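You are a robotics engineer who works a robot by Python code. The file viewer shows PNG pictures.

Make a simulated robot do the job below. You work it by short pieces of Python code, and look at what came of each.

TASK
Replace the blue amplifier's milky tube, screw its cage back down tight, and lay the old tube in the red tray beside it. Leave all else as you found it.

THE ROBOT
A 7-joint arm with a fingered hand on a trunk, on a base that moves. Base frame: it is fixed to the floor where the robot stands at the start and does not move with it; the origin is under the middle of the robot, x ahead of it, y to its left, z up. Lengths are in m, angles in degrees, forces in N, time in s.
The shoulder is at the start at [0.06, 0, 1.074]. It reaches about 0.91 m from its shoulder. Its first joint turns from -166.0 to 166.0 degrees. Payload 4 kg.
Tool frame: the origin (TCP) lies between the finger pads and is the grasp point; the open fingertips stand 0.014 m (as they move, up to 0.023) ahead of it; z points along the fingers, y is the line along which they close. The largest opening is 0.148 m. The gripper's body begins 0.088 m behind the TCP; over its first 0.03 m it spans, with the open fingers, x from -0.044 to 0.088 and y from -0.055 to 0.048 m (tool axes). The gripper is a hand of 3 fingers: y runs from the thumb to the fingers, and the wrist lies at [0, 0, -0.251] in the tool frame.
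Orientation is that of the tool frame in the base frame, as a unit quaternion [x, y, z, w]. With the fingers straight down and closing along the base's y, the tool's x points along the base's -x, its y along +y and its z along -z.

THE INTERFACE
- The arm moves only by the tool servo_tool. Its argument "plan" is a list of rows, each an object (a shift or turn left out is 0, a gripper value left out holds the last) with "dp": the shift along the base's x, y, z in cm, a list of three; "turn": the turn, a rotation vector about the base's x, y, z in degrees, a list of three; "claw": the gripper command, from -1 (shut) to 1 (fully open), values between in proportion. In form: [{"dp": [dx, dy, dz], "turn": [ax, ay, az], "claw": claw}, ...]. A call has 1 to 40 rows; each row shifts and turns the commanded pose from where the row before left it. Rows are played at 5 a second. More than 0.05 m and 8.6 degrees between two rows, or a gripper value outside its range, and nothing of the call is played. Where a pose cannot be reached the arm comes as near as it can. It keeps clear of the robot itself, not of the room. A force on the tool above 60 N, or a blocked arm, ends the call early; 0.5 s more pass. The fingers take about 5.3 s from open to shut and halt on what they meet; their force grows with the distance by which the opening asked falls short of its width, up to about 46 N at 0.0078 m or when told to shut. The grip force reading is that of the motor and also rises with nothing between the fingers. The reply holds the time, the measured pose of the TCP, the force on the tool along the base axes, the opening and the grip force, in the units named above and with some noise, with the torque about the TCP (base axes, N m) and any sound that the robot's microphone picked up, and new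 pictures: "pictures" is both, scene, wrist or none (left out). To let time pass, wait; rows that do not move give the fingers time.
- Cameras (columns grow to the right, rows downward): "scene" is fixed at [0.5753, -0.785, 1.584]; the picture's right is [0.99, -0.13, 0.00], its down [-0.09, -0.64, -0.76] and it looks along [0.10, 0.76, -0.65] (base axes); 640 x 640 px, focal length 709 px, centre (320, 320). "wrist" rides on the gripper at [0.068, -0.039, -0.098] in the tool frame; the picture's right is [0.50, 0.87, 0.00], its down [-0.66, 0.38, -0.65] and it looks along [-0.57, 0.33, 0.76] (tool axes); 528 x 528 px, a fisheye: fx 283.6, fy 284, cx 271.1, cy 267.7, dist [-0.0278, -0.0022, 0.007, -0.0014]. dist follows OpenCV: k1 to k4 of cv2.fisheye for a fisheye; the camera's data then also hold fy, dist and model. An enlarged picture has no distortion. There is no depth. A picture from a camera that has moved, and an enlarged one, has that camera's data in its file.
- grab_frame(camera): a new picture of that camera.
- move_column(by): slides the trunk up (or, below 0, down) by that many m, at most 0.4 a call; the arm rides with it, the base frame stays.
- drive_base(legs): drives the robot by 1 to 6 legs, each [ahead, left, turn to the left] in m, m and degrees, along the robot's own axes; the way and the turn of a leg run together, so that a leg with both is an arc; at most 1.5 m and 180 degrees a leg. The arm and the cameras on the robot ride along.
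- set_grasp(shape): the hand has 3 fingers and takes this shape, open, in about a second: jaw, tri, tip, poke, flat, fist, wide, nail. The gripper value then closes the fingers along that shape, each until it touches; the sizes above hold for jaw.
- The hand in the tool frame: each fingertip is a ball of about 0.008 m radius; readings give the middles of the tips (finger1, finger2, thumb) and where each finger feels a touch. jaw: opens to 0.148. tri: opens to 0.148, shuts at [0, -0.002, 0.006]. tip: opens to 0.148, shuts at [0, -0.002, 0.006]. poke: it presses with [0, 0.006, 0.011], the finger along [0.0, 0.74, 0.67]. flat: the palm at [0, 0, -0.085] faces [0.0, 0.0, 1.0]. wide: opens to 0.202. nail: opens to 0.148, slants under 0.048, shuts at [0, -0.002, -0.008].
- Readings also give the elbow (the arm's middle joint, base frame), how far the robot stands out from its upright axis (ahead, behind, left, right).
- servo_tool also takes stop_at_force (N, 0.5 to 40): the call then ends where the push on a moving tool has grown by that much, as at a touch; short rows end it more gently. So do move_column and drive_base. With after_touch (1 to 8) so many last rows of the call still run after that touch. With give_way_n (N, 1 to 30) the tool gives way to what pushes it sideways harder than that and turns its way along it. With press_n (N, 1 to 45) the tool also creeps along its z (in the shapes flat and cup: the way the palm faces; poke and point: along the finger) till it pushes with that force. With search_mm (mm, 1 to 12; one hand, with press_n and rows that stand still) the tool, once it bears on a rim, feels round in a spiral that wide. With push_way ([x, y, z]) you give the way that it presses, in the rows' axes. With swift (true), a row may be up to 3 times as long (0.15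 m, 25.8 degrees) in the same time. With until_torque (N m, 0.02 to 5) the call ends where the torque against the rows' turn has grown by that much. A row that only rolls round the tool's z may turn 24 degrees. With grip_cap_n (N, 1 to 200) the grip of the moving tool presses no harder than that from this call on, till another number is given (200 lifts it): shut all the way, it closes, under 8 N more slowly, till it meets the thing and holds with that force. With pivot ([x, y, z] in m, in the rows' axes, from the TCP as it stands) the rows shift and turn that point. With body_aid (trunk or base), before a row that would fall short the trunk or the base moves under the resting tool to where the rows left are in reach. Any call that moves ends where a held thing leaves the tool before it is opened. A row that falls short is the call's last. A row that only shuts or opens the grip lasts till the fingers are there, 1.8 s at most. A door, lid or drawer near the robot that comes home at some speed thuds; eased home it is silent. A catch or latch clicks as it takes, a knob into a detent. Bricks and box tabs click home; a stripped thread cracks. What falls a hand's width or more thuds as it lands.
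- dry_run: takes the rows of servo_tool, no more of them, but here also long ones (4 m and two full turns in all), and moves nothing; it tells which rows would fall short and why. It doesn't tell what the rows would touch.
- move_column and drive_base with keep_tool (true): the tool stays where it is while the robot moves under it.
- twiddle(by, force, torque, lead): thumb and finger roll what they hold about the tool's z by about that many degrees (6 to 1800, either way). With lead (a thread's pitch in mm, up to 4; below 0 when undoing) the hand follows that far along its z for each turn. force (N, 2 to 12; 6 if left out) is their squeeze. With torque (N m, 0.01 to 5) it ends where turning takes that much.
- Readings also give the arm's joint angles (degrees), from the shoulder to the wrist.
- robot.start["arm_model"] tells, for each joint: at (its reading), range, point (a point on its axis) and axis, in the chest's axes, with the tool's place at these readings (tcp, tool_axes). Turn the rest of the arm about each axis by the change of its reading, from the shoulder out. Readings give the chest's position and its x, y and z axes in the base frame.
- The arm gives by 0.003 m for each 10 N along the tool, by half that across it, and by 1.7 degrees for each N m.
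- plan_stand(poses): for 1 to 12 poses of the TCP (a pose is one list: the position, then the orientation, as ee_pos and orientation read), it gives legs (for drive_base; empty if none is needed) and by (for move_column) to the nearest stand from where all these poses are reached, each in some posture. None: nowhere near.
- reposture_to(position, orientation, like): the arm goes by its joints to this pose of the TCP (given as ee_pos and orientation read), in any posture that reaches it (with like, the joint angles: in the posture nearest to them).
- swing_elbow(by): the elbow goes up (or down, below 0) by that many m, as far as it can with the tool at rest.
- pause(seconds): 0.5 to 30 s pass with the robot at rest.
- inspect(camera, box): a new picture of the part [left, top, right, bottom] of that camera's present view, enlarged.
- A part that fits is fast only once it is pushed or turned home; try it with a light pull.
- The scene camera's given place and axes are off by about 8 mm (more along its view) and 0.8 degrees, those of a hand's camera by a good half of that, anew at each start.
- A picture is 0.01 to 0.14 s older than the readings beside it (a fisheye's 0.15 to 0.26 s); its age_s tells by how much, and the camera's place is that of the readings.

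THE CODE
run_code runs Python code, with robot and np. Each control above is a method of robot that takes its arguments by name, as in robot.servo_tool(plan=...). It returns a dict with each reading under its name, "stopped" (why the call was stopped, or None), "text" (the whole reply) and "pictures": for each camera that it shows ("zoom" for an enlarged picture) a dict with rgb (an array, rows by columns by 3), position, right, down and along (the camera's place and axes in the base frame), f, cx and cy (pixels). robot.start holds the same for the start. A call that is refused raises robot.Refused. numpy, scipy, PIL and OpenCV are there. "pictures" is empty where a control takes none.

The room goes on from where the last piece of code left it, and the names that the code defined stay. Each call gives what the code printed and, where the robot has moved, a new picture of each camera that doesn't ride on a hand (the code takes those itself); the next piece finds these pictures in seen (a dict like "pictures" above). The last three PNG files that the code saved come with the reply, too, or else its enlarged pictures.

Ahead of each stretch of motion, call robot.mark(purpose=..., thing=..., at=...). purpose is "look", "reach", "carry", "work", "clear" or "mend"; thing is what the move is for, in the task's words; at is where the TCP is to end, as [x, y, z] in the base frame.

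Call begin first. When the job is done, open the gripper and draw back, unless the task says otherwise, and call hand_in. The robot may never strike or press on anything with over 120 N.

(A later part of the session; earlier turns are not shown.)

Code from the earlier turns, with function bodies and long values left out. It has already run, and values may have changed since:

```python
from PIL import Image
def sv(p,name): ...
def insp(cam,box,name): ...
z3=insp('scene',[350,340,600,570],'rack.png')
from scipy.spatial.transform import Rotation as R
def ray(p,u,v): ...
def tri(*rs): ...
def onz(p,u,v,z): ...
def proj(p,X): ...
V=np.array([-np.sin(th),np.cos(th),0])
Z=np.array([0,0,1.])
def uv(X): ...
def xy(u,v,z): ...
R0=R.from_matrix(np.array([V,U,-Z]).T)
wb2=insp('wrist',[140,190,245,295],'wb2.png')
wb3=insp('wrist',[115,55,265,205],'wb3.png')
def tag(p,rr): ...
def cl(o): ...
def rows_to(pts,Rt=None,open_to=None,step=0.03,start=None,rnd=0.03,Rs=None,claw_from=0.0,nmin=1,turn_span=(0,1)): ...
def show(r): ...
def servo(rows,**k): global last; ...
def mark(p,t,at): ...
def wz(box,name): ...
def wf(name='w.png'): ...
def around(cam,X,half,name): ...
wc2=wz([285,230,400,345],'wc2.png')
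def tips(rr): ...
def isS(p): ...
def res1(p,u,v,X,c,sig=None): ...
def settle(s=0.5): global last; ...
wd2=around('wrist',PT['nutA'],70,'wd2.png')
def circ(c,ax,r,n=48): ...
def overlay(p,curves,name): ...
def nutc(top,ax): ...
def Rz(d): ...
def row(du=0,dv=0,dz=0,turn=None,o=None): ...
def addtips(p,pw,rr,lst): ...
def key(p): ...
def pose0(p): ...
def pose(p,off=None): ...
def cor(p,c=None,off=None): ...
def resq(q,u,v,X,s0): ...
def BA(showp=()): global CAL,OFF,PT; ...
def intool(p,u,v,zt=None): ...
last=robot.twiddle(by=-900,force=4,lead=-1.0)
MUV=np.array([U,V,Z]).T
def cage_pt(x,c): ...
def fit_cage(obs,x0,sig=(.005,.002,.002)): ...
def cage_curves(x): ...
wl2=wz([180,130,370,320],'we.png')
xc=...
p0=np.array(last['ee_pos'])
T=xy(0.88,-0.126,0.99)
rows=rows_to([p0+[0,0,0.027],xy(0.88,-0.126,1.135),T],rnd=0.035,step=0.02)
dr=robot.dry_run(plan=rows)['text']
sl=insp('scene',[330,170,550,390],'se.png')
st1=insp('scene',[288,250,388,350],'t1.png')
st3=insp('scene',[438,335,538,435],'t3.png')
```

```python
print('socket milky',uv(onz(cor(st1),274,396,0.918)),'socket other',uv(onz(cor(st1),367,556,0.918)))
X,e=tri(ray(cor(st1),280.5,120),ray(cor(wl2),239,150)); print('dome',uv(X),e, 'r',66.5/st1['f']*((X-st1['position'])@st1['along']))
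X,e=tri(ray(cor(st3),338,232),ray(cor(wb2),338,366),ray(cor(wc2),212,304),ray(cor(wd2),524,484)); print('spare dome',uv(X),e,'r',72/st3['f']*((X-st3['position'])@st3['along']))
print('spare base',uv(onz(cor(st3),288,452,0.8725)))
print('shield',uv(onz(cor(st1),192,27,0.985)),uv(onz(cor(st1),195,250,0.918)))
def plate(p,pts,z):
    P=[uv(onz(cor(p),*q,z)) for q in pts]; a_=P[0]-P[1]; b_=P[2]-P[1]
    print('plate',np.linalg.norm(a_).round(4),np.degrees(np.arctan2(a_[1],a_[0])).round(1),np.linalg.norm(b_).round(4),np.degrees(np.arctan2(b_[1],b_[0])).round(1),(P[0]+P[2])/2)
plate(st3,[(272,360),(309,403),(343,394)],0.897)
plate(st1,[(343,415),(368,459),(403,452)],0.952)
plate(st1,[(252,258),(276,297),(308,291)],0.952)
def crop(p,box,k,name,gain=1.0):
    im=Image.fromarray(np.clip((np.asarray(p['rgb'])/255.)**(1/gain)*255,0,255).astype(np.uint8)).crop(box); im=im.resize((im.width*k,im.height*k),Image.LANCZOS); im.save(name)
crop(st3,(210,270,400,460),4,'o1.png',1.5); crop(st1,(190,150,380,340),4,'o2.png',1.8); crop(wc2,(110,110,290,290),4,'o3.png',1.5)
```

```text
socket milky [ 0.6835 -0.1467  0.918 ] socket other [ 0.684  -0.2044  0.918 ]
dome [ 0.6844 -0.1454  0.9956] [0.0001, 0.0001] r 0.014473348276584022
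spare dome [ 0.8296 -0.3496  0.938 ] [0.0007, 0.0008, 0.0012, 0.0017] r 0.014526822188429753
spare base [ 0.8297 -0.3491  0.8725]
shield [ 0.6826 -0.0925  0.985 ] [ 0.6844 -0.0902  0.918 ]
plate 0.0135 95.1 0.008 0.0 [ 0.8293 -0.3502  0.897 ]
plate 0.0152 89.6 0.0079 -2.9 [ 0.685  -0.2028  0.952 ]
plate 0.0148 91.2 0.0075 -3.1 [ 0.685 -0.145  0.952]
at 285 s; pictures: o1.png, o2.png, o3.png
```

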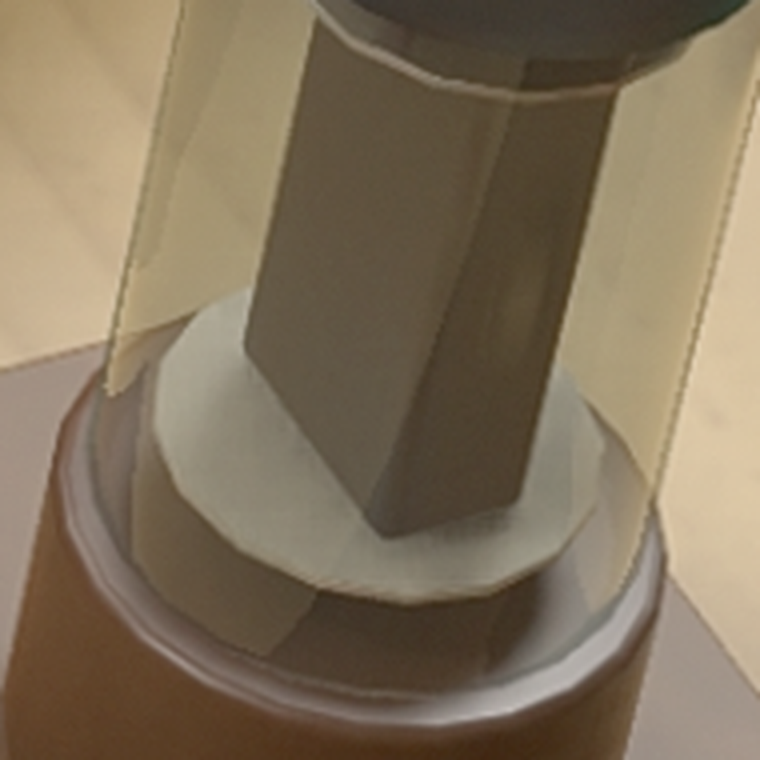

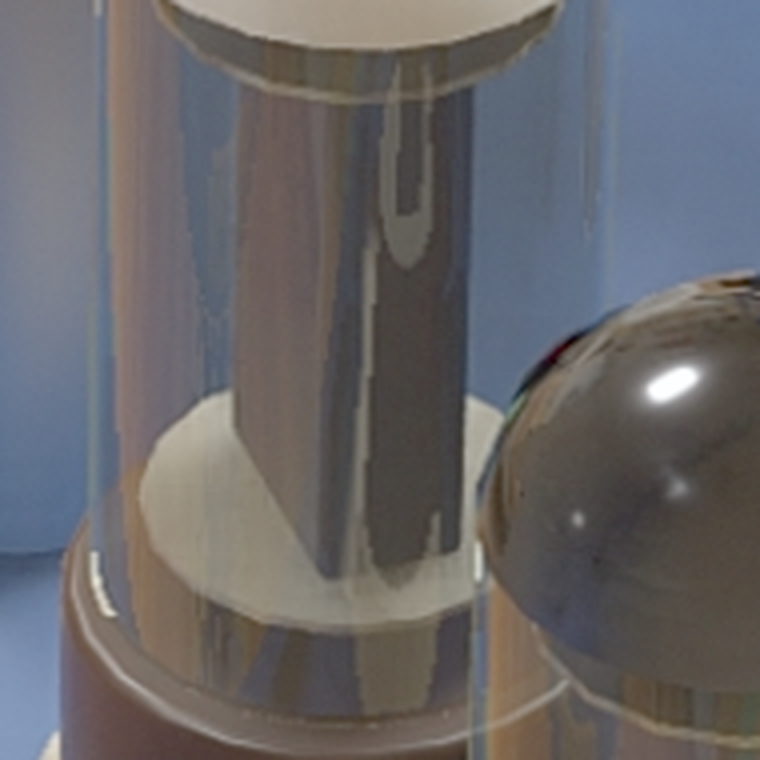

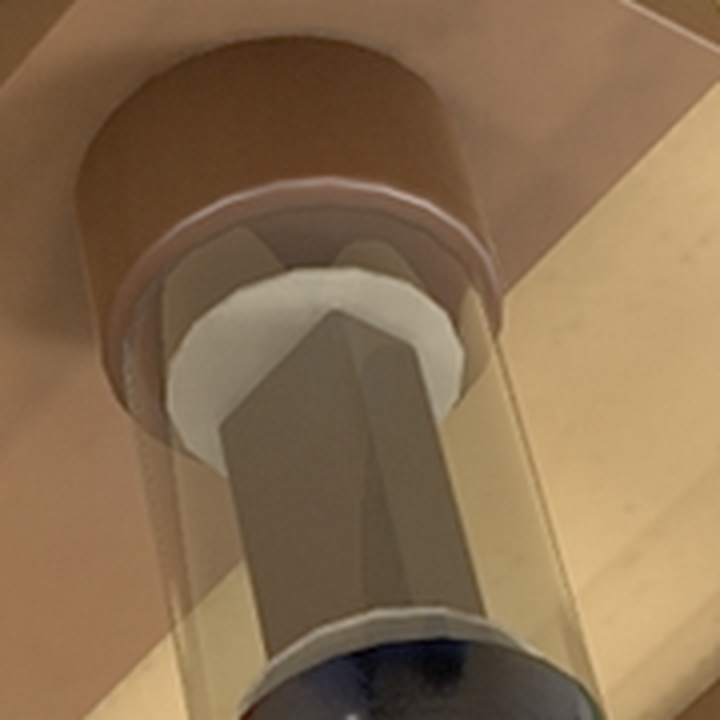

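```python
p0=np.array(last['ee_pos'])
mark('clear','cage',p0+[0,0,0.04])
servo([row(dz=-0.001),row(o=0.044)])
p0=p0+[0,0,-0.001]
T=xy(0.6843,-0.1457,0.991); T1=T+[0,0,0.03]
mark('reach','milky tube',T)
servo(rows_to([p0+xy(0,0,0.075),T+[0,0,0.07],T1],R0,rnd=0.04,step=0.03,start=p0))
servo(rows_to([T],start=T1,step=0.008),stop_at_force=4)
settle()
wm=wz([180,160,370,350],'we.png'); rm=last
sm=around('scene',T,55,'se.png')
sl=insp('scene',[370,190,550,370],'sc.png')
print(uv(pose(wm)[0]))
```

```text
time: 286.3
ee_pos: [0.8877, 0.0609, 0.9788]
orientation: [0.629, 0.777, -0.018, -0.016]
wrist_force: [-0.8, -0.7, -0.8]
wrist_torque: [0.01, -0.03, -0.02]
opening: 0.044
finger_force: 0.1
fingertips: [[0.0262, 0.0153, 0.0062], [-0.0273, 0.015, 0.0063], [0.0003, -0.0304, 0.0056]]
joint angles: [-11.7, 40.8, -2.1, 69.1, 2.0, 72.9, 9.3]
joints allow a turn about the tool's z of: [180.0, -200.0]
trunk travel left (down, up): [-0.509, 0.081]
uv [ 0.8807 -0.1265  0.9788] rot err [-0.45  2.72 -0.08] stopped None
--
time: 289.0
ee_pos: [0.6995, 0.0009, 1.0207]
orientation: [0.629, 0.778, -0.001, -0.003]
wrist_force: [-0.7, -0.4, 0.0]
wrist_torque: [0.0, 0.0, 0.03]
opening: 0.0436
finger_force: 0.1
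fingertips: [[0.0262, 0.0153, 0.0062], [-0.0261, 0.0147, 0.0067], [0.0003, -0.0304, 0.0056]]
joint angles: [-14.4, 4.1, -1.1, 116.9, 0.4, 59.1, 12.9]
joints allow a turn about the tool's z of: [160.0, -180.0]
trunk travel left (down, up): [-0.509, 0.081]
uv [ 0.6841 -0.1457  1.0207] rot err [ 0.13  0.34 -0.01] stopped None
--
time: 290.6
ee_pos: [0.7005, 0.002, 0.9911]
orientation: [0.629, 0.778, -0.001, -0.003]
wrist_force: [0.2, -0.1, 0.5]
wrist_torque: [-0.02, 0.03, 0.03]
opening: 0.0436
finger_force: 0.0
fingertips: [[0.0262, 0.0153, 0.0062], [-0.0261, 0.0147, 0.0067], [0.0003, -0.0304, 0.0056]]
joint angles: [-14.3, 6.5, -1.0, 119.7, 0.5, 53.9, 12.8]
joints allow a turn about the tool's z of: [160.0, -190.0]
trunk travel left (down, up): [-0.509, 0.081]
uv [ 0.6854 -0.1449  0.9911] rot err [ 0.13  0.34 -0.01] stopped None
--
time: 291.1
ee_pos: [0.7004, 0.002, 0.9914]
orientation: [0.629, 0.778, -0.001, -0.003]
wrist_force: [-0.4, 1.3, -0.1]
mean force: [0.08, -0.21, -0.15]
wrist_torque: [0.04, -0.02, -0.03]
opening: 0.0436
finger_force: 0.0
fingertips: [[0.0262, 0.0153, 0.0062], [-0.0261, 0.0147, 0.0067], [0.0003, -0.0304, 0.0056]]
joint angles: [-14.3, 6.5, -1.0, 119.7, 0.5, 53.9, 12.8]
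trunk travel left (down, up): [-0.509, 0.081]
uv [ 0.6853 -0.1449  0.9914] rot err [ 0.13  0.34 -0.01] stopped None
--
[ 0.6844 -0.1442  0.9918]
at 291 s; pictures: scene, we.png, se.png, sc.png
```

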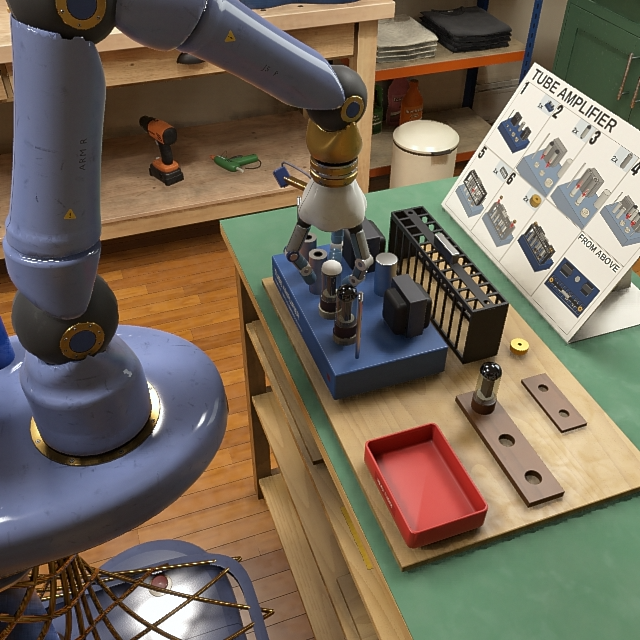

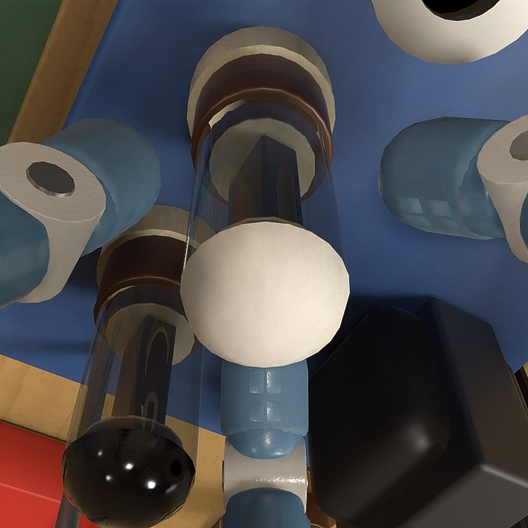

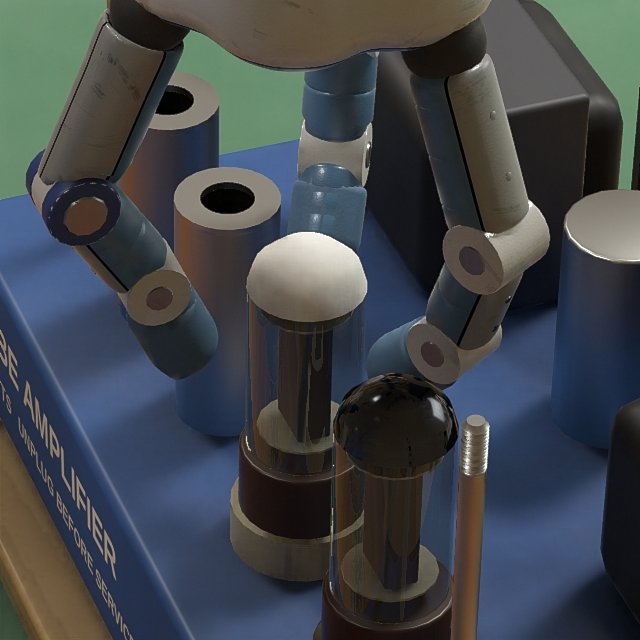

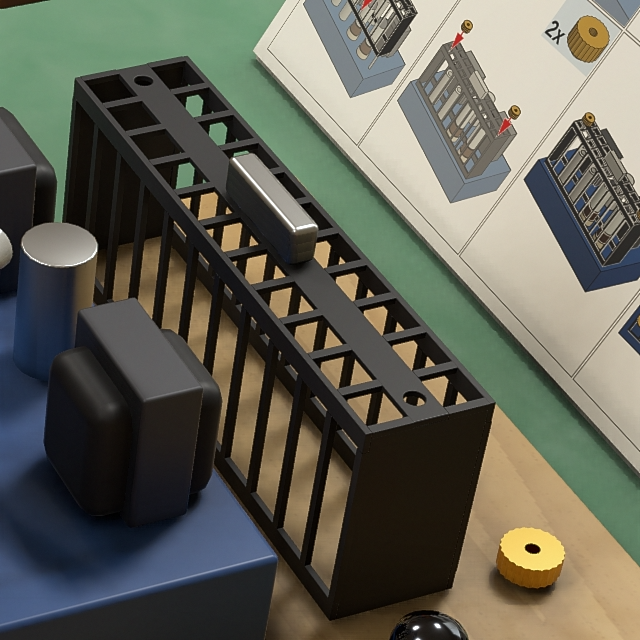

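```python
s_cage_rest=sl
print(intool(wm,266,286,-0.0045))
mark('work','milky tube',np.array(last['ee_pos'])+[0,0,0.02])
servo([row(o=0.02),row(),row()],grip_cap_n=9)
wm1=wz([180,160,370,350],'we1.png')
servo([row(dz=0.0015)]*4+[row(),row()],stop_at_force=18)
wm2=wz([180,160,370,350],'we.png')
sm=around('scene',T,55,'se.png')
```

```text
[ 0.5 -0.4 -4.5]
time: 292.3
ee_pos: [0.7007, 0.0015, 0.9907]
orientation: [0.629, 0.778, -0.001, -0.003]
wrist_force: [-0.1, -1.2, 0.2]
mean force: [0.38, -0.53, -0.19]
wrist_torque: [0.01, -0.01, 0.02]
opening: 0.0271
finger_force: 6.6
fingertips: [[0.0167, 0.0101, 0.0048], [-0.0185, 0.0108, 0.0056], [0.0003, -0.0196, 0.0052]]
touch: [[0.0115, 0.0062, 0.0053], [-0.0141, 0.0074, 0.0062], [-0.0002, -0.0141, 0.0057]]
joint angles: [-14.3, 6.6, -1.1, 119.8, 0.4, 53.8, 12.8]
joints allow a turn about the tool's z of: [160.0, -190.0]
trunk travel left (down, up): [-0.509, 0.081]
uv [ 0.6854 -0.1454  0.9907] rot err [ 0.13  0.34 -0.01] stopped None
--
time: 293.7
ee_pos: [0.7005, 0.0004, 0.9955]
orientation: [0.629, 0.778, -0.001, -0.003]
wrist_force: [0.2, -0.8, -9.5]
mean force: [0.56, -0.91, -9.09]
wrist_torque: [0.02, -0.01, 0.03]
opening: 0.0242
finger_force: 9.4
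fingertips: [[0.0167, 0.0101, 0.0048], [-0.0179, 0.01, 0.0056], [0.0004, -0.0203, 0.0055]]
touch: [[0.0117, 0.0062, 0.0052], [-0.0136, 0.0071, 0.0057], [0.0003, -0.0132, 0.0057]]
joint angles: [-14.3, 6.2, -1.1, 119.6, 0.5, 54.4, 12.7]
joints allow a turn about the tool's z of: [160.0, -190.0]
trunk travel left (down, up): [-0.509, 0.081]
uv [ 0.685  -0.1464  0.9955] rot err [ 0.13  0.34 -0.01] stopped None
--
at 294 s; pictures: scene, we1.png, we.png, se.png
```

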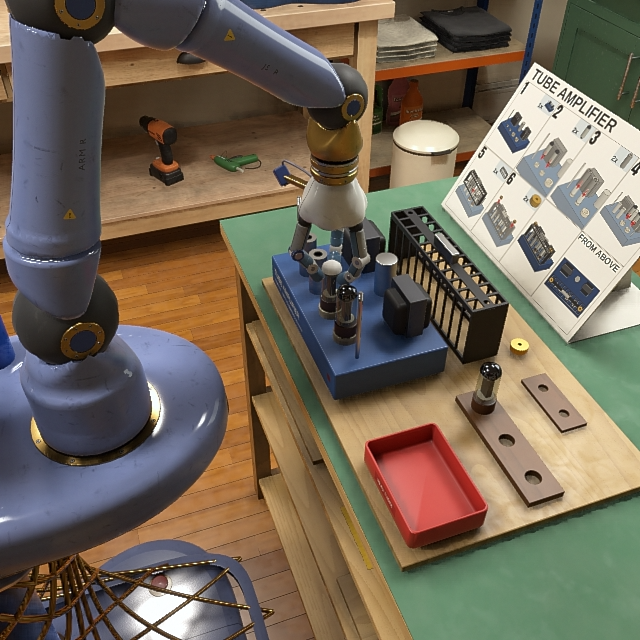

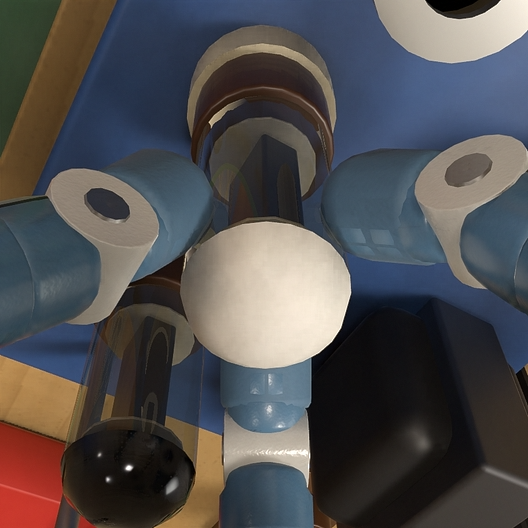

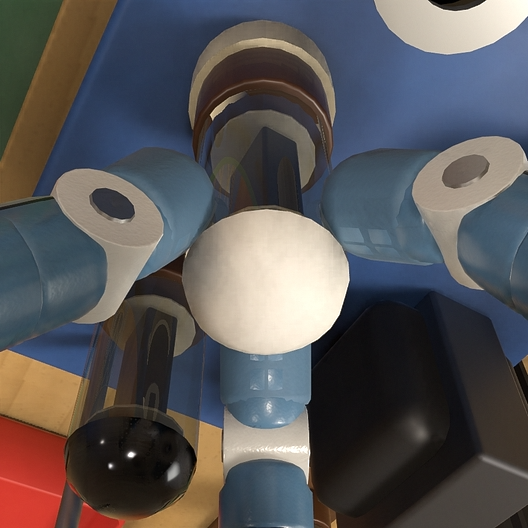

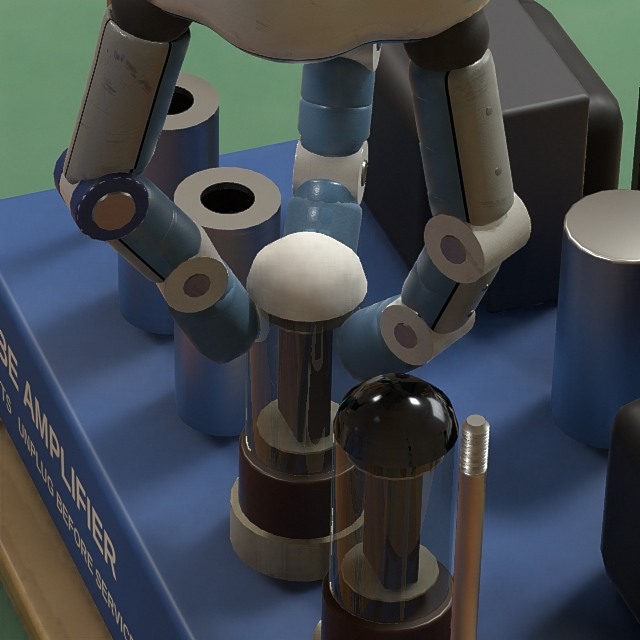

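```python
servo([row(o=0.018),row(),row()]+[row(dz=0.001)]*4+[row(),row(),row()],grip_cap_n=14,stop_at_force=15)
wm2=wz([180,160,370,350],'we.png')
sm=around('scene',T,55,'se.png')
```

```text
time: 295.9
ee_pos: [0.7, 0.001, 1.0016]
orientation: [0.629, 0.778, -0.001, -0.003]
wrist_force: [-0.2, 0.2, -0.9]
mean force: [-0.31, 0.08, -0.41]
wrist_torque: [0.02, 0.04, 0.0]
opening: 0.025
finger_force: 9.6
fingertips: [[0.0173, 0.0089, 0.0048], [-0.0179, 0.01, 0.0056], [0.0004, -0.0203, 0.0055]]
touch: [[0.0122, 0.0058, 0.0045], [-0.0143, 0.0068, 0.0056], [-0.0005, -0.0133, 0.0059]]
joint angles: [-14.3, 5.6, -1.0, 119.0, 0.4, 55.5, 12.8]
joints allow a turn about the tool's z of: [160.0, -180.0]
trunk travel left (down, up): [-0.509, 0.081]
heard: pop
uv [ 0.6847 -0.1458  1.0016] rot err [ 0.13  0.34 -0.01] stopped None
--
at 296 s; pictures: scene, we.png, se.png
```

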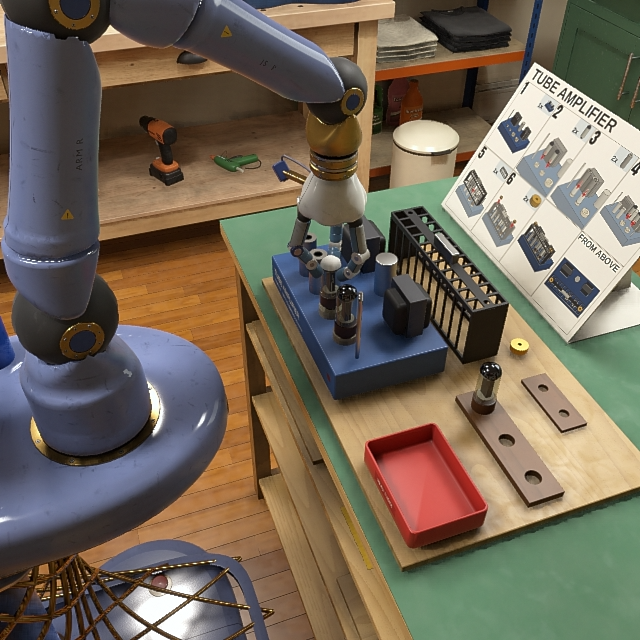

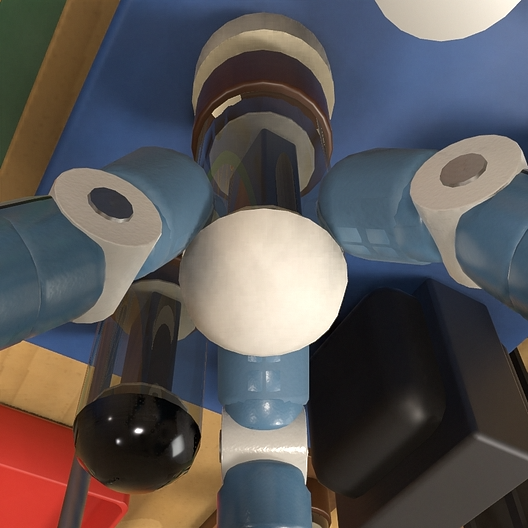

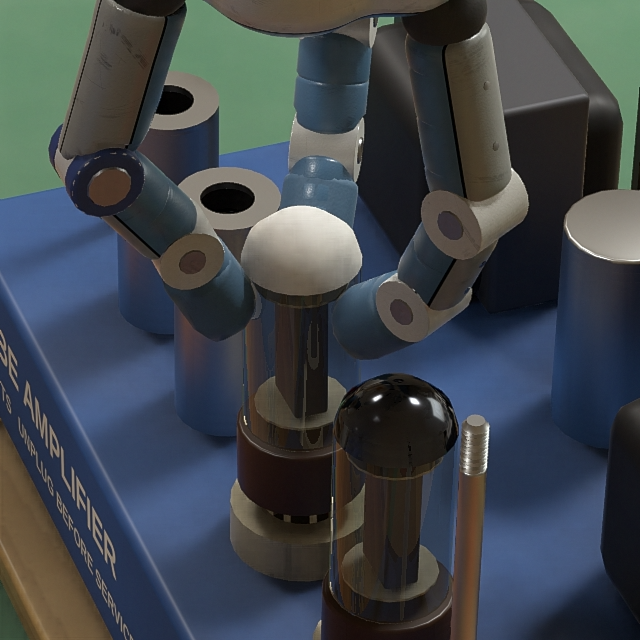

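```python
for a_,b_ in [((40,287),(478,312)),((215,239),(403,481)),((354,456),(146,352)),((162,520),(178,128))]:
    X,e=tri(ray(cor(z3),*a_),ray(cor(wb3),*b_)); print(uv(X),e)
print('floor corner',uv(tri(ray(cor(z3),208,283),ray(cor(wb3),402,452))[0]))
o,Rm=pose(wm2)
def cap_on(p,u,v,az,side):
    e=np.array([np.cos(az),np.sin(az),0]); n=np.array([-np.sin(az),np.cos(az),0])
    a_,d=ray(cor(p),u,v); a_=Rm.T@(a_-o); d=Rm.T@d
    s=np.sign(a_@n)*side; t=(s-a_@n)/(d@n); X=a_+t*d; return np.array([X@e,X[2]]).round(4)
print('thumb',cap_on(sm,193,261,-np.pi/2,0.009),cap_on(sm,104,187,-np.pi/2,0.011))
print('f2',cap_on(sm,400,311,np.radians(150),0.009),cap_on(sm,450,225,np.radians(150),0.010),cap_on(sm,455,12,np.radians(150),0))
print(intool(wm2,264,274,-0.0015))
print(robot.start['arm_model']['range'])
stray=insp('scene',[355,415,495,555],'tray.png')
```

```text
[ 0.6452 -0.3748  0.8998] [0.0004, 0.0004]
[ 0.7412 -0.3723  0.8953] [0.0002, 0.0002]
[ 0.7423 -0.508   0.8967] [0.0002, 0.0002]
[ 0.6482 -0.5088  0.8965] [0.0004, 0.0004]
floor corner [ 0.7371 -0.3787  0.8701]
thumb [ 0.0314 -0.0137] [ 0.0536 -0.0413]
f2 [ 0.036  -0.0082] [ 0.0497 -0.04  ] [ 0.0405 -0.0878]
[ 0.6 -0.8 -1.5]
[[-164.0, 164.0], [-84.0, 118.0], [-147.0, 147.0], [2.0, 147.0], [-164.0, 164.0], [-115.0, 115.0], [-172.0, 172.0]]
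at 296 s; pictures: tray.png
```

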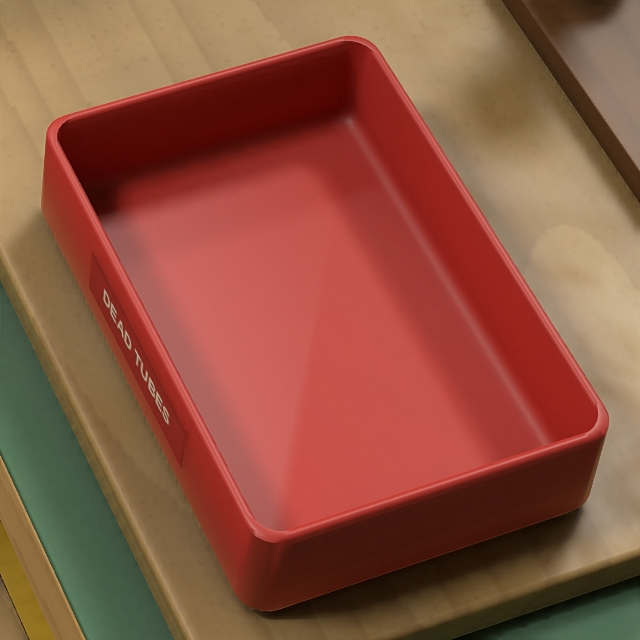

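```python
def hand_spheres(r):
    k=r-0.020; sp=[]
    J=np.array([(r,0.005,0.0085),(0.034+0.75*k,-0.011,0.0115),(0.052+0.5*k,-0.042,0.0135),(0.040,-0.088,0.011)])
    for az in np.radians([30,150,270]):
        for i in range(3):
            for t in np.linspace(0,1,5):
                q=J[i]*(1-t)+J[i+1]*t; sp.append((q[0]*np.cos(az),q[0]*np.sin(az),q[1],q[2]))
        sp.append((0.034*np.cos(az),0.034*np.sin(az),-0.108,0.022))
    sp+=[(0,0,z,0.038) for z in (-0.13,-0.16,-0.19,-0.22,-0.25)]+[(0.074,-0.043,-0.107,0.02)]
    return np.array(sp)
def sdbox(P,lo,hi):
    d=np.maximum(np.array(lo)-P,P-np.array(hi)); return np.linalg.norm(np.maximum(d,0),axis=1)+np.minimum(d.max(1),0)
WALLS=[((0.644,-0.511,0.86),(0.647,-0.371,0.897)),((0.741,-0.511,0.86),(0.744,-0.371,0.897)),((0.644,-0.511,0.86),(0.744,-0.508,0.897)),((0.644,-0.374,0.86),(0.744,-0.371,0.897))]
OBST=WALLS+[((0.6,-0.7,0.8),(1.0,0.1,0.865)),((0.642,-0.27,0.86),(0.812,0.02,0.918)),((0.681,-0.252,0.9),(0.688,-0.245,1.031)),((0.668,-0.22,0.9),(0.70,-0.188,1.008)),((0.813,-0.366,0.86),(0.846,-0.333,0.951)),((0.75,-0.235,0.9),(0.805,-0.17,0.98))]
def clear_of(sp,Rm,p,obst):
    P=sp[:,:3]@Rm.T+p; return min((sdbox(P,*b)-sp[:,3]).min() for b in obst)
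H1,H2=hand_spheres(0.020),hand_spheres(0.029)
def Rlay(psi,al,yaw): # psi: azimuth (from u) the pins point to
    ax=xy(np.sin(np.radians(psi)),-np.cos(np.radians(psi)),0)
    return R.from_rotvec(ax*al,degrees=True)*Rz(yaw)
BEST={}
for psi,yaw in [(50,-10),(60,0),(70,10),(80,20),(90,30),(270,90),(285,105),(300,120),(240,60),(225,45),(130,-50)]:
    for al in (55,60,65,70,75):
        Rm=MUV.T@Rlay(psi,al,yaw).as_matrix(); a=np.radians(al); h=np.array([np.cos(np.radians(psi)),np.sin(np.radians(psi)),0])
        z=0.865+0.064*np.cos(a)+0.016*np.sin(a); best=(-1,None)
        for u in np.arange(0.655,0.735,0.003):
            for v in np.arange(-0.495,-0.385,0.003):
                p=np.array([u,v,z]); b=p+h*(0.064*np.sin(a)-0.016*np.cos(a)); b[2]=0.881
                n=np.cross(Z,h)
                tb=np.array([[*(b+h*0.011+s*n*0.008),0.001] for s in(-1,1)]+[[*(b+s*n*0.016),0.0] for s in(-1,1)]+[[*(b-h*0.063),0.0145]])
                if not all(0.647<t[0]<0.741 and -0.508<t[1]<-0.374 for t in tb): continue
                c=min(clear_of(tb,np.eye(3),np.zeros(3),WALLS),clear_of(H1,Rm,p,OBST),clear_of(H2,Rm,p,OBST))
                if c>best[0]: best=(c,p)
        BEST[psi,al]=best; print(psi,al,round(best[0]*1000,1),None if best[1] is None else best[1].round(3),end=' | ')
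    print()
```

```text
50 55 -1.0 [ 0.7   -0.456  0.915] | 50 60 -7.3 [ 0.697 -0.459  0.911] | 50 65 -8.1 [ 0.661 -0.432  0.907] | 50 70 -8.8 [ 0.661 -0.492  0.902] | 50 75 -9.3 [ 0.661 -0.492  0.897] | 
60 55 0.7 [ 0.703 -0.453  0.915] | 60 60 -6.1 [ 0.664 -0.453  0.911] | 60 65 -9.0 [ 0.667 -0.435  0.907] | 60 70 -9.1 [ 0.658 -0.495  0.902] | 60 75 -8.8 [ 0.658 -0.495  0.897] | 
70 55 1.3 [ 0.703 -0.453  0.915] | 70 60 -4.6 [ 0.706 -0.45   0.911] | 70 65 -7.5 [ 0.658 -0.438  0.907] | 70 70 -10.4 [ 0.655 -0.492  0.902] | 70 75 -10.5 [ 0.655 -0.48   0.897] | 
80 55 0.8 [ 0.7   -0.462  0.915] | 80 60 -4.7 [ 0.7   -0.456  0.911] | 80 65 -5.5 [ 0.658 -0.441  0.907] | 80 70 -10.4 [ 0.655 -0.483  0.902] | 80 75 -11.1 [ 0.655 -0.45   0.897] | 
90 55 1.2 [ 0.694 -0.468  0.915] | 90 60 -4.7 [ 0.694 -0.462  0.911] | 90 65 -8.9 [ 0.724 -0.453  0.907] | 90 70 -8.9 [ 0.724 -0.444  0.902] | 90 75 -9.9 [ 0.664 -0.456  0.897] | 
270 55 -2.5 [ 0.724 -0.453  0.915] | 270 60 -6.1 [ 0.724 -0.447  0.911] | 270 65 -13.6 [ 0.724 -0.444  0.907] | 270 70 -14.0 [ 0.724 -0.441  0.902] | 270 75 -14.0 [ 0.724 -0.438  0.897] | 
285 55 -0.1 [ 0.7   -0.45   0.915] | 285 60 -5.8 [ 0.7   -0.447  0.911] | 285 65 -6.5 [ 0.658 -0.444  0.907] | 285 70 -11.0 [ 0.655 -0.402  0.902] | 285 75 -11.1 [ 0.655 -0.408  0.897] | 
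300 55 0.7 [ 0.703 -0.453  0.915] | 300 60 -6.1 [ 0.664 -0.453  0.911] | 300 65 -9.0 [ 0.667 -0.45   0.907] | 300 70 -9.1 [ 0.658 -0.387  0.902] | 300 75 -8.8 [ 0.658 -0.387  0.897] | 
240 55 0.7 [ 0.685 -0.453  0.915] | 240 60 -6.1 [ 0.724 -0.453  0.911] | 240 65 -9.0 [ 0.721 -0.45   0.907] | 240 70 -12.6 [ 0.724 -0.426  0.902] | 240 75 -12.3 [ 0.721 -0.432  0.897] | 
225 55 -1.7 [ 0.694 -0.462  0.915] | 225 60 -8.1 [ 0.694 -0.459  0.911] | 225 65 -11.4 [ 0.706 -0.408  0.907] | 225 70 -11.7 [ 0.7   -0.408  0.902] | 225 75 -12.7 [ 0.706 -0.402  0.897] | 
130 55 -1.0 [ 0.688 -0.456  0.915] | 130 60 -7.3 [ 0.691 -0.459  0.911] | 130 65 -8.1 [ 0.727 -0.432  0.907] | 130 70 -8.8 [ 0.727 -0.492  0.902] | 130 75 -9.3 [ 0.727 -0.492  0.897] |
at 296 s; pictures: none, as the robot has not moved
```

```python
RL=Rlay(90,38,30); Rm=MUV.T@RL.as_matrix()
print('clear',[round(clear_of(hand_spheres(r),Rm,np.array(p),OBST)*1000,1) for r,p in [(0.024,(0.694,-0.441,0.928)),(0.024,(0.694,-0.466,0.907)),(0.029,(0.694,-0.468,0.904))]])
p0=np.array(last['ee_pos']); p1=p0+[0,0,0.012]; T=xy(0.694,-0.441,0.942)
rows=[row(dz=0.002,o=0.02),row(dz=0.004),row(dz=0.006)]+rows_to([p0+[0,0,0.135],xy(0.694,-0.40,1.12),T],RL,start=p1,rnd=0.06,step=0.025,turn_span=(0.35,0.92))
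dr=robot.dry_run(plan=rows)['text']; print(len(rows),dr)
if dr.startswith('every'):
    mark('carry','old tube',xy(0.694,-0.466,0.907))
    servo(rows,grip_cap_n=6)
    settle()
wn=wz([150,110,400,360],'we.png')
sn=insp('scene',[355,400,495,540],'se.png')
ssock=insp('scene',[300,275,370,345],'sock.png')
```

```text
clear [np.float64(20.5), np.float64(4.5), np.float64(-0.5)]
25 every row is in reach
fingertips at the last pose, as now bent (base frame): [[0.766, -0.268, 0.95], [0.789, -0.286, 0.931], [0.755, -0.293, 0.931]]
time: 301.6
ee_pos: [0.771, -0.2856, 0.9413]
orientation: [0.385, 0.864, 0.263, -0.189]
wrist_force: [-0.2, -0.7, -0.1]
wrist_torque: [0.0, 0.01, 0.02]
opening: 0.0264
finger_force: 4.0
fingertips: [[0.0186, 0.0097, 0.0043], [-0.0177, 0.011, 0.0056], [0.0002, -0.0197, 0.0052]]
touch: [[0.0123, 0.0071, 0.0052], [-0.0142, 0.0073, 0.0057], [-0.0006, -0.0142, 0.0054]]
joint angles: [31.1, 39.9, -21.0, 91.1, 35.9, 85.7, -95.3]
joints allow a turn about the tool's z of: [290.0, -160.0]
trunk travel left (down, up): [-0.509, 0.081]
uv [ 0.694  -0.4409  0.9413] rot err [38.16 -2.17 28.76] stopped None
--
time: 302.1
ee_pos: [0.771, -0.2856, 0.9413]
orientation: [0.385, 0.864, 0.263, -0.189]
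wrist_force: [-0.3, -0.4, -1.2]
mean force: [0.13, 0.02, -0.79]
wrist_torque: [0.0, 0.0, 0.01]
opening: 0.0263
finger_force: 4.3
fingertips: [[0.0186, 0.0097, 0.0043], [-0.0177, 0.011, 0.0056], [0.0002, -0.0197, 0.0052]]
touch: [[0.0116, 0.0069, 0.0058], [-0.0147, 0.0065, 0.0065], [-0.0002, -0.0143, 0.0049]]
joint angles: [31.1, 39.9, -21.0, 91.1, 35.9, 85.7, -95.3]
trunk travel left (down, up): [-0.509, 0.081]
uv [ 0.694  -0.4409  0.9413] rot err [38.16 -2.17 28.76] stopped None
--
at 302 s; pictures: scene, we.png, se.png, sock.png
```

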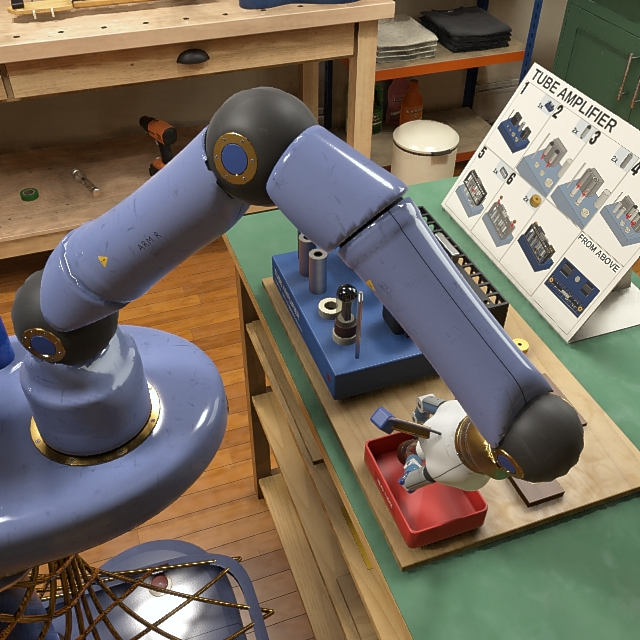

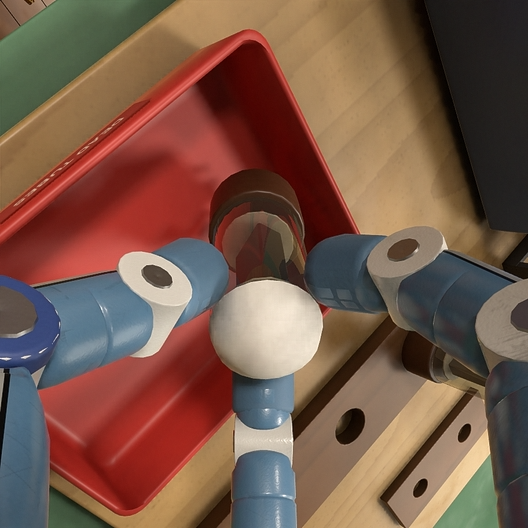

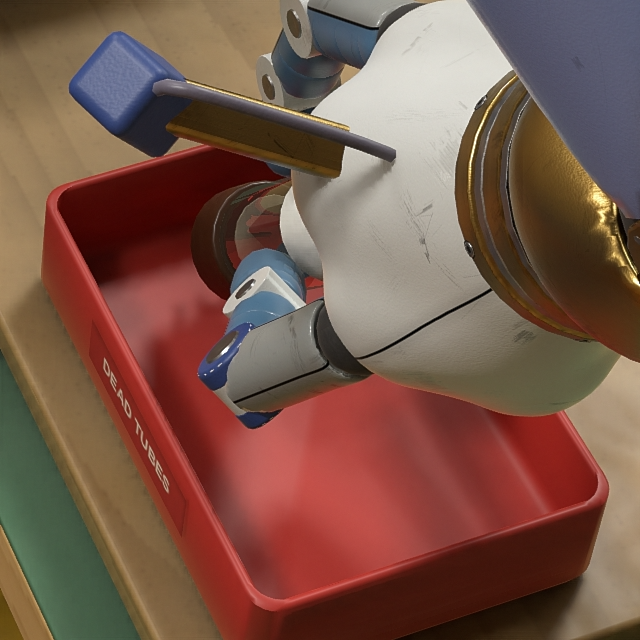

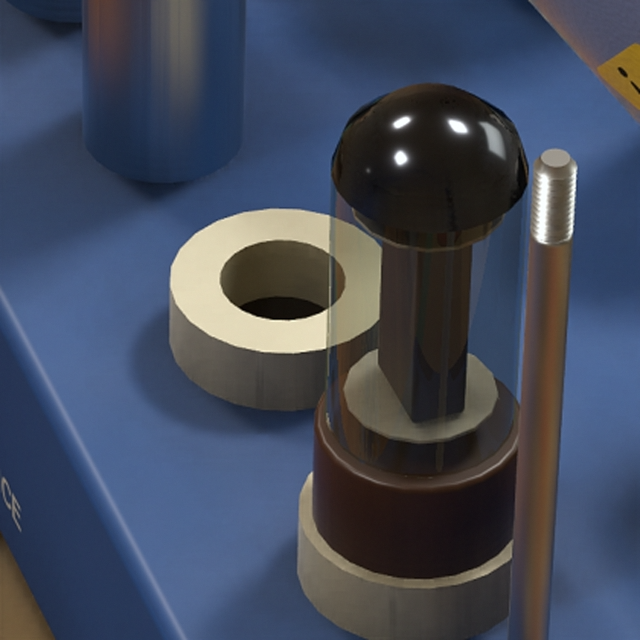

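```python
print('socket',uv(onz(cor(ssock),283,280,0.930)))
servo([row(dz=-0.004)]*2+[row(dz=-0.002)]*7,stop_at_force=1.8)
settle()
wn=wz([150,110,400,360],'we.png')
sn=insp('scene',[355,400,495,540],'se.png')
```

```text
socket [ 0.6835 -0.1468  0.93  ]
time: 304.6
ee_pos: [0.7715, -0.2862, 0.9228]
orientation: [0.384, 0.864, 0.263, -0.19]
wrist_force: [0.0, 0.4, 0.0]
wrist_torque: [0.02, 0.01, -0.02]
opening: 0.0277
finger_force: 4.5
fingertips: [[0.0186, 0.0097, 0.0043], [-0.0194, 0.0096, 0.0053], [0.0002, -0.0197, 0.0052]]
touch: [[0.012, 0.0076, 0.0068], [-0.014, 0.007, 0.0052], [0.0003, -0.0148, 0.005]]
joint angles: [31.5, 41.8, -20.3, 91.4, 36.4, 83.8, -96.4]
joints allow a turn about the tool's z of: [290.0, -160.0]
trunk travel left (down, up): [-0.51, 0.08]
stopped in row 9: the force on the tool changed by as much as was asked; the commanded pose now lies on the row's line, as far along as the tool got
uv [ 0.6944 -0.4416  0.9228] rot err [38.25 -2.07 28.87] stopped stopped in row 9: the force on the tool changed by as much as was asked; the commanded pose now lies on the row's line, as far along as the tool got
--
time: 305.1
ee_pos: [0.7715, -0.2862, 0.9229]
orientation: [0.384, 0.864, 0.263, -0.19]
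wrist_force: [-0.3, -0.3, 0.1]
mean force: [0.03, 0.08, 0.07]
wrist_torque: [0.06, 0.07, 0.0]
opening: 0.0277
finger_force: 4.2
fingertips: [[0.0186, 0.0097, 0.0043], [-0.0194, 0.0096, 0.0053], [0.0002, -0.0197, 0.0052]]
touch: [[0.0116, 0.0071, 0.0066], [-0.0135, 0.0072, 0.0054], [0.0, -0.0143, 0.0042]]
joint angles: [31.5, 41.8, -20.3, 91.4, 36.4, 83.8, -96.4]
trunk travel left (down, up): [-0.51, 0.08]
uv [ 0.6944 -0.4416  0.9229] rot err [38.25 -2.07 28.87] stopped None
--
at 305 s; pictures: scene, we.png, se.png
```

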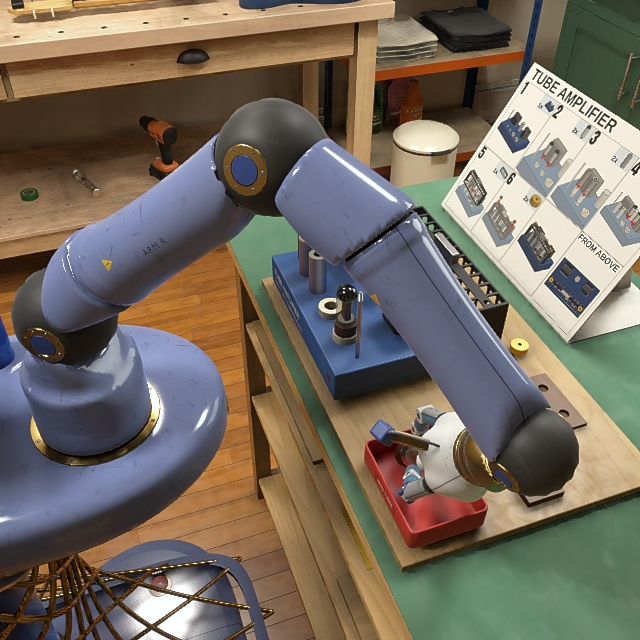

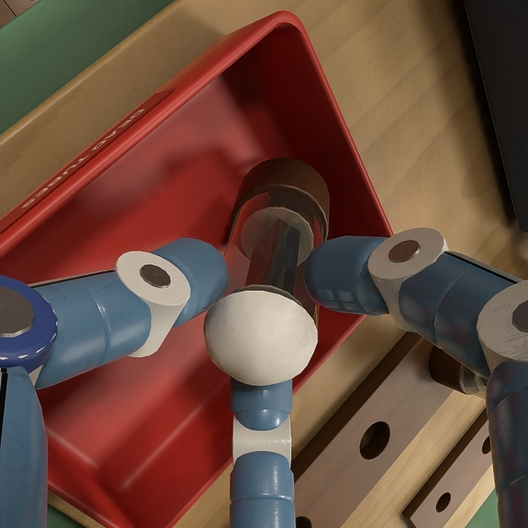

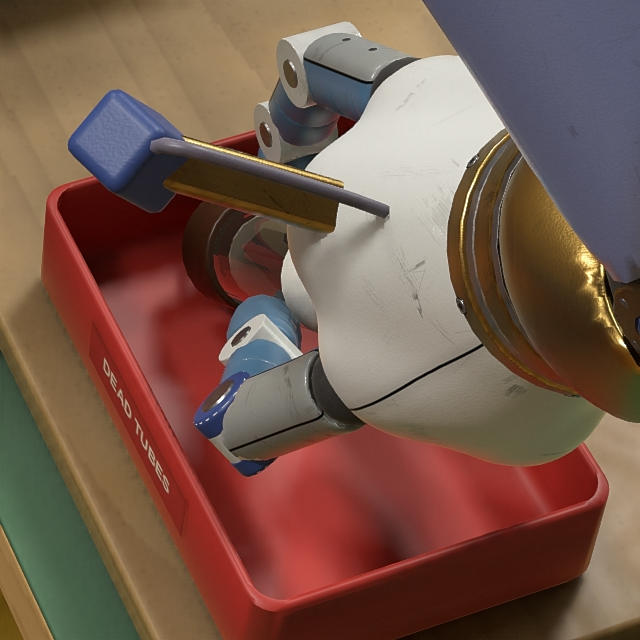

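```python
servo([row(0,-0.003,-0.002,o=0.031),row(0,-0.004,-0.003),row(0,-0.004,-0.003),row(0,-0.004,-0.003),row(0,-0.003,-0.002),row(0,-0.002,-0.002),row(0,-0.001,-0.001,o=0.036),row(0,-0.001,-0.0005),row(o=0.041)],stop_at_force=5)
settle(1.0)
wn=wz([150,110,400,360],'we.png')
sn=insp('scene',[355,415,495,555],'se.png')
```

```text
time: 307.4
ee_pos: [0.7747, -0.3062, 0.907]
orientation: [0.385, 0.864, 0.263, -0.189]
wrist_force: [1.0, 0.0, 0.3]
wrist_torque: [0.01, 0.02, 0.0]
opening: 0.041
finger_force: 0.0
fingertips: [[0.0233, 0.0139, 0.0057], [-0.0238, 0.0146, 0.0045], [0.0005, -0.0283, 0.0055]]
joint angles: [33.9, 45.6, -20.0, 87.6, 36.4, 84.4, -97.7]
joints allow a turn about the tool's z of: [290.0, -150.0]
trunk travel left (down, up): [-0.51, 0.08]
uv [ 0.6933 -0.4618  0.907 ] rot err [38.16 -2.17 28.76] stopped None
--
time: 308.4
ee_pos: [0.7747, -0.3062, 0.907]
orientation: [0.385, 0.864, 0.263, -0.189]
wrist_force: [0.4, 0.9, 1.0]
mean force: [-0.17, 0.11, -0.03]
wrist_torque: [-0.02, 0.0, -0.01]
opening: 0.0416
finger_force: 0.0
fingertips: [[0.025, 0.0156, 0.0065], [-0.0238, 0.0146, 0.0045], [0.0005, -0.0283, 0.0055]]
joint angles: [33.9, 45.6, -20.0, 87.6, 36.4, 84.4, -97.7]
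trunk travel left (down, up): [-0.51, 0.08]
uv [ 0.6933 -0.4618  0.907 ] rot err [38.16 -2.17 28.76] stopped None
--
at 308 s; pictures: scene, we.png, se.png
```

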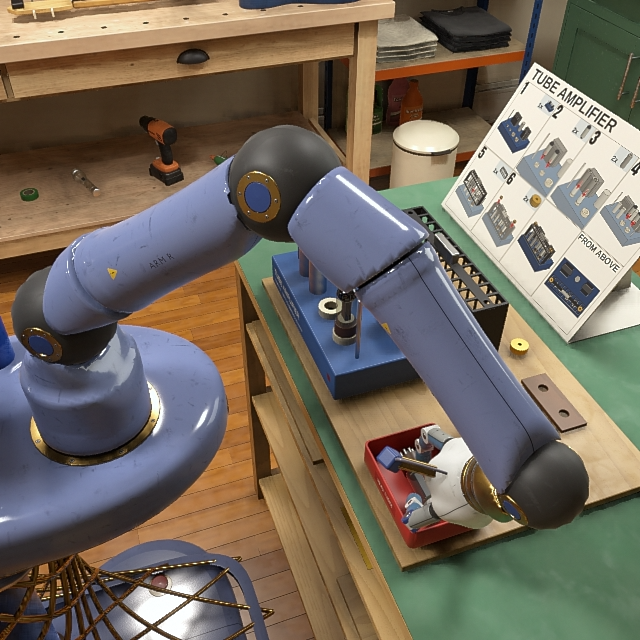

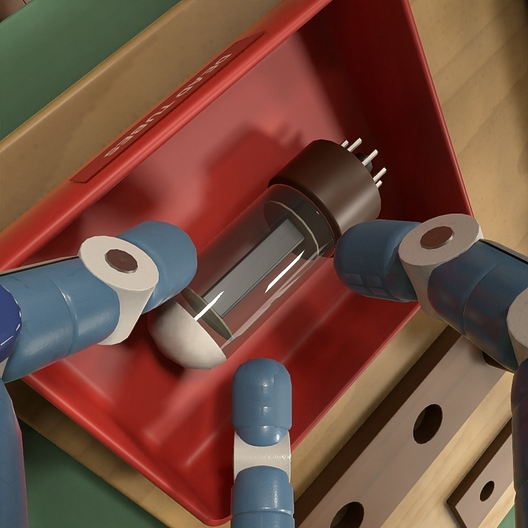

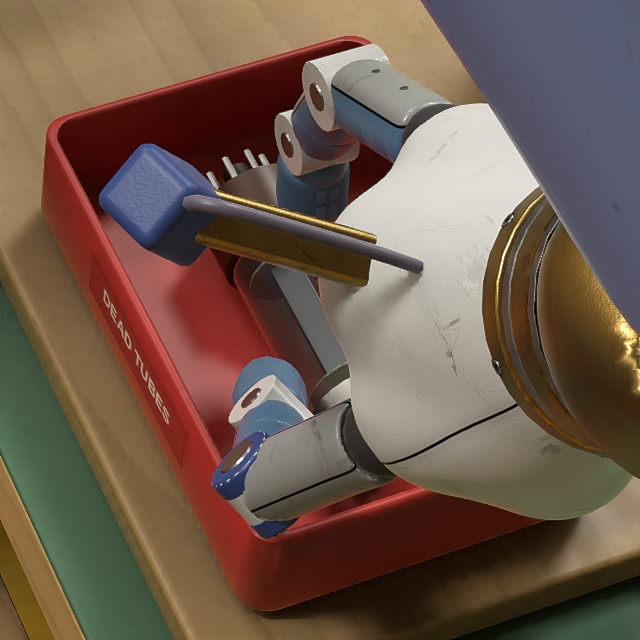

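```python
p0=np.array(last['ee_pos'])
T=xy(0.8293,-0.3494,0.929); T1=T+[0,0,0.036]
mark('reach','new tube',T)
servo(rows_to([p0+xy(0,0,0.09),T+[0,0,0.085],T1],R0,open_to=0.046,claw_from=0.25,rnd=0.04,step=0.028,turn_span=(0.12,0.8)))
servo(rows_to([T],start=T1,step=0.008),stop_at_force=3)
settle()
wo=wz([180,160,370,350],'we.png'); ro=last
so=around('scene',T,55,'se.png')
print(uv(pose(wo)[0]))
```

```text
time: 311.2
ee_pos: [0.8849, -0.1679, 0.9661]
orientation: [0.629, 0.778, 0.001, -0.001]
wrist_force: [0.8, -0.6, 1.0]
wrist_torque: [-0.01, 0.01, 0.04]
opening: 0.0474
finger_force: 0.0
fingertips: [[0.0271, 0.0161, 0.0062], [-0.0256, 0.016, 0.0056], [-0.0001, -0.0306, 0.0059]]
joint angles: [-7.3, 34.7, -30.7, 87.8, 19.3, 62.9, -28.0]
joints allow a turn about the tool's z of: [230.0, -200.0]
trunk travel left (down, up): [-0.51, 0.08]
uv [ 0.83   -0.3497  0.9661] rot err [ 0.16  0.02 -0.01] stopped None
--
time: 313.1
ee_pos: [0.8835, -0.1686, 0.9289]
orientation: [0.628, 0.778, 0.001, -0.002]
wrist_force: [-0.1, 0.1, 0.5]
wrist_torque: [-0.02, -0.05, 0.02]
opening: 0.0474
finger_force: 0.0
fingertips: [[0.0271, 0.0161, 0.0062], [-0.0256, 0.016, 0.0056], [-0.0001, -0.0306, 0.0059]]
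joint angles: [-6.3, 37.4, -29.2, 90.2, 20.7, 57.9, -29.2]
joints allow a turn about the tool's z of: [230.0, -200.0]
trunk travel left (down, up): [-0.51, 0.08]
uv [ 0.8285 -0.3501  0.9289] rot err [0.23 0.11 0.08] stopped None
--
time: 313.6
ee_pos: [0.8834, -0.1687, 0.9292]
orientation: [0.629, 0.777, 0.001, -0.002]
wrist_force: [0.0, -0.4, 0.7]
mean force: [0.02, -0.04, -0.36]
wrist_torque: [0.02, -0.01, 0.01]
opening: 0.0474
finger_force: 0.0
fingertips: [[0.0271, 0.0161, 0.0062], [-0.0256, 0.016, 0.0056], [-0.0001, -0.0306, 0.0059]]
joint angles: [-6.3, 37.3, -29.2, 90.2, 20.7, 57.9, -29.2]
trunk travel left (down, up): [-0.51, 0.08]
uv [ 0.8284 -0.3501  0.9292] rot err [ 0.23  0.11 -0.08] stopped None
--
[ 0.8281 -0.3494  0.9295]
at 314 s; pictures: scene, we.png, se.png
```

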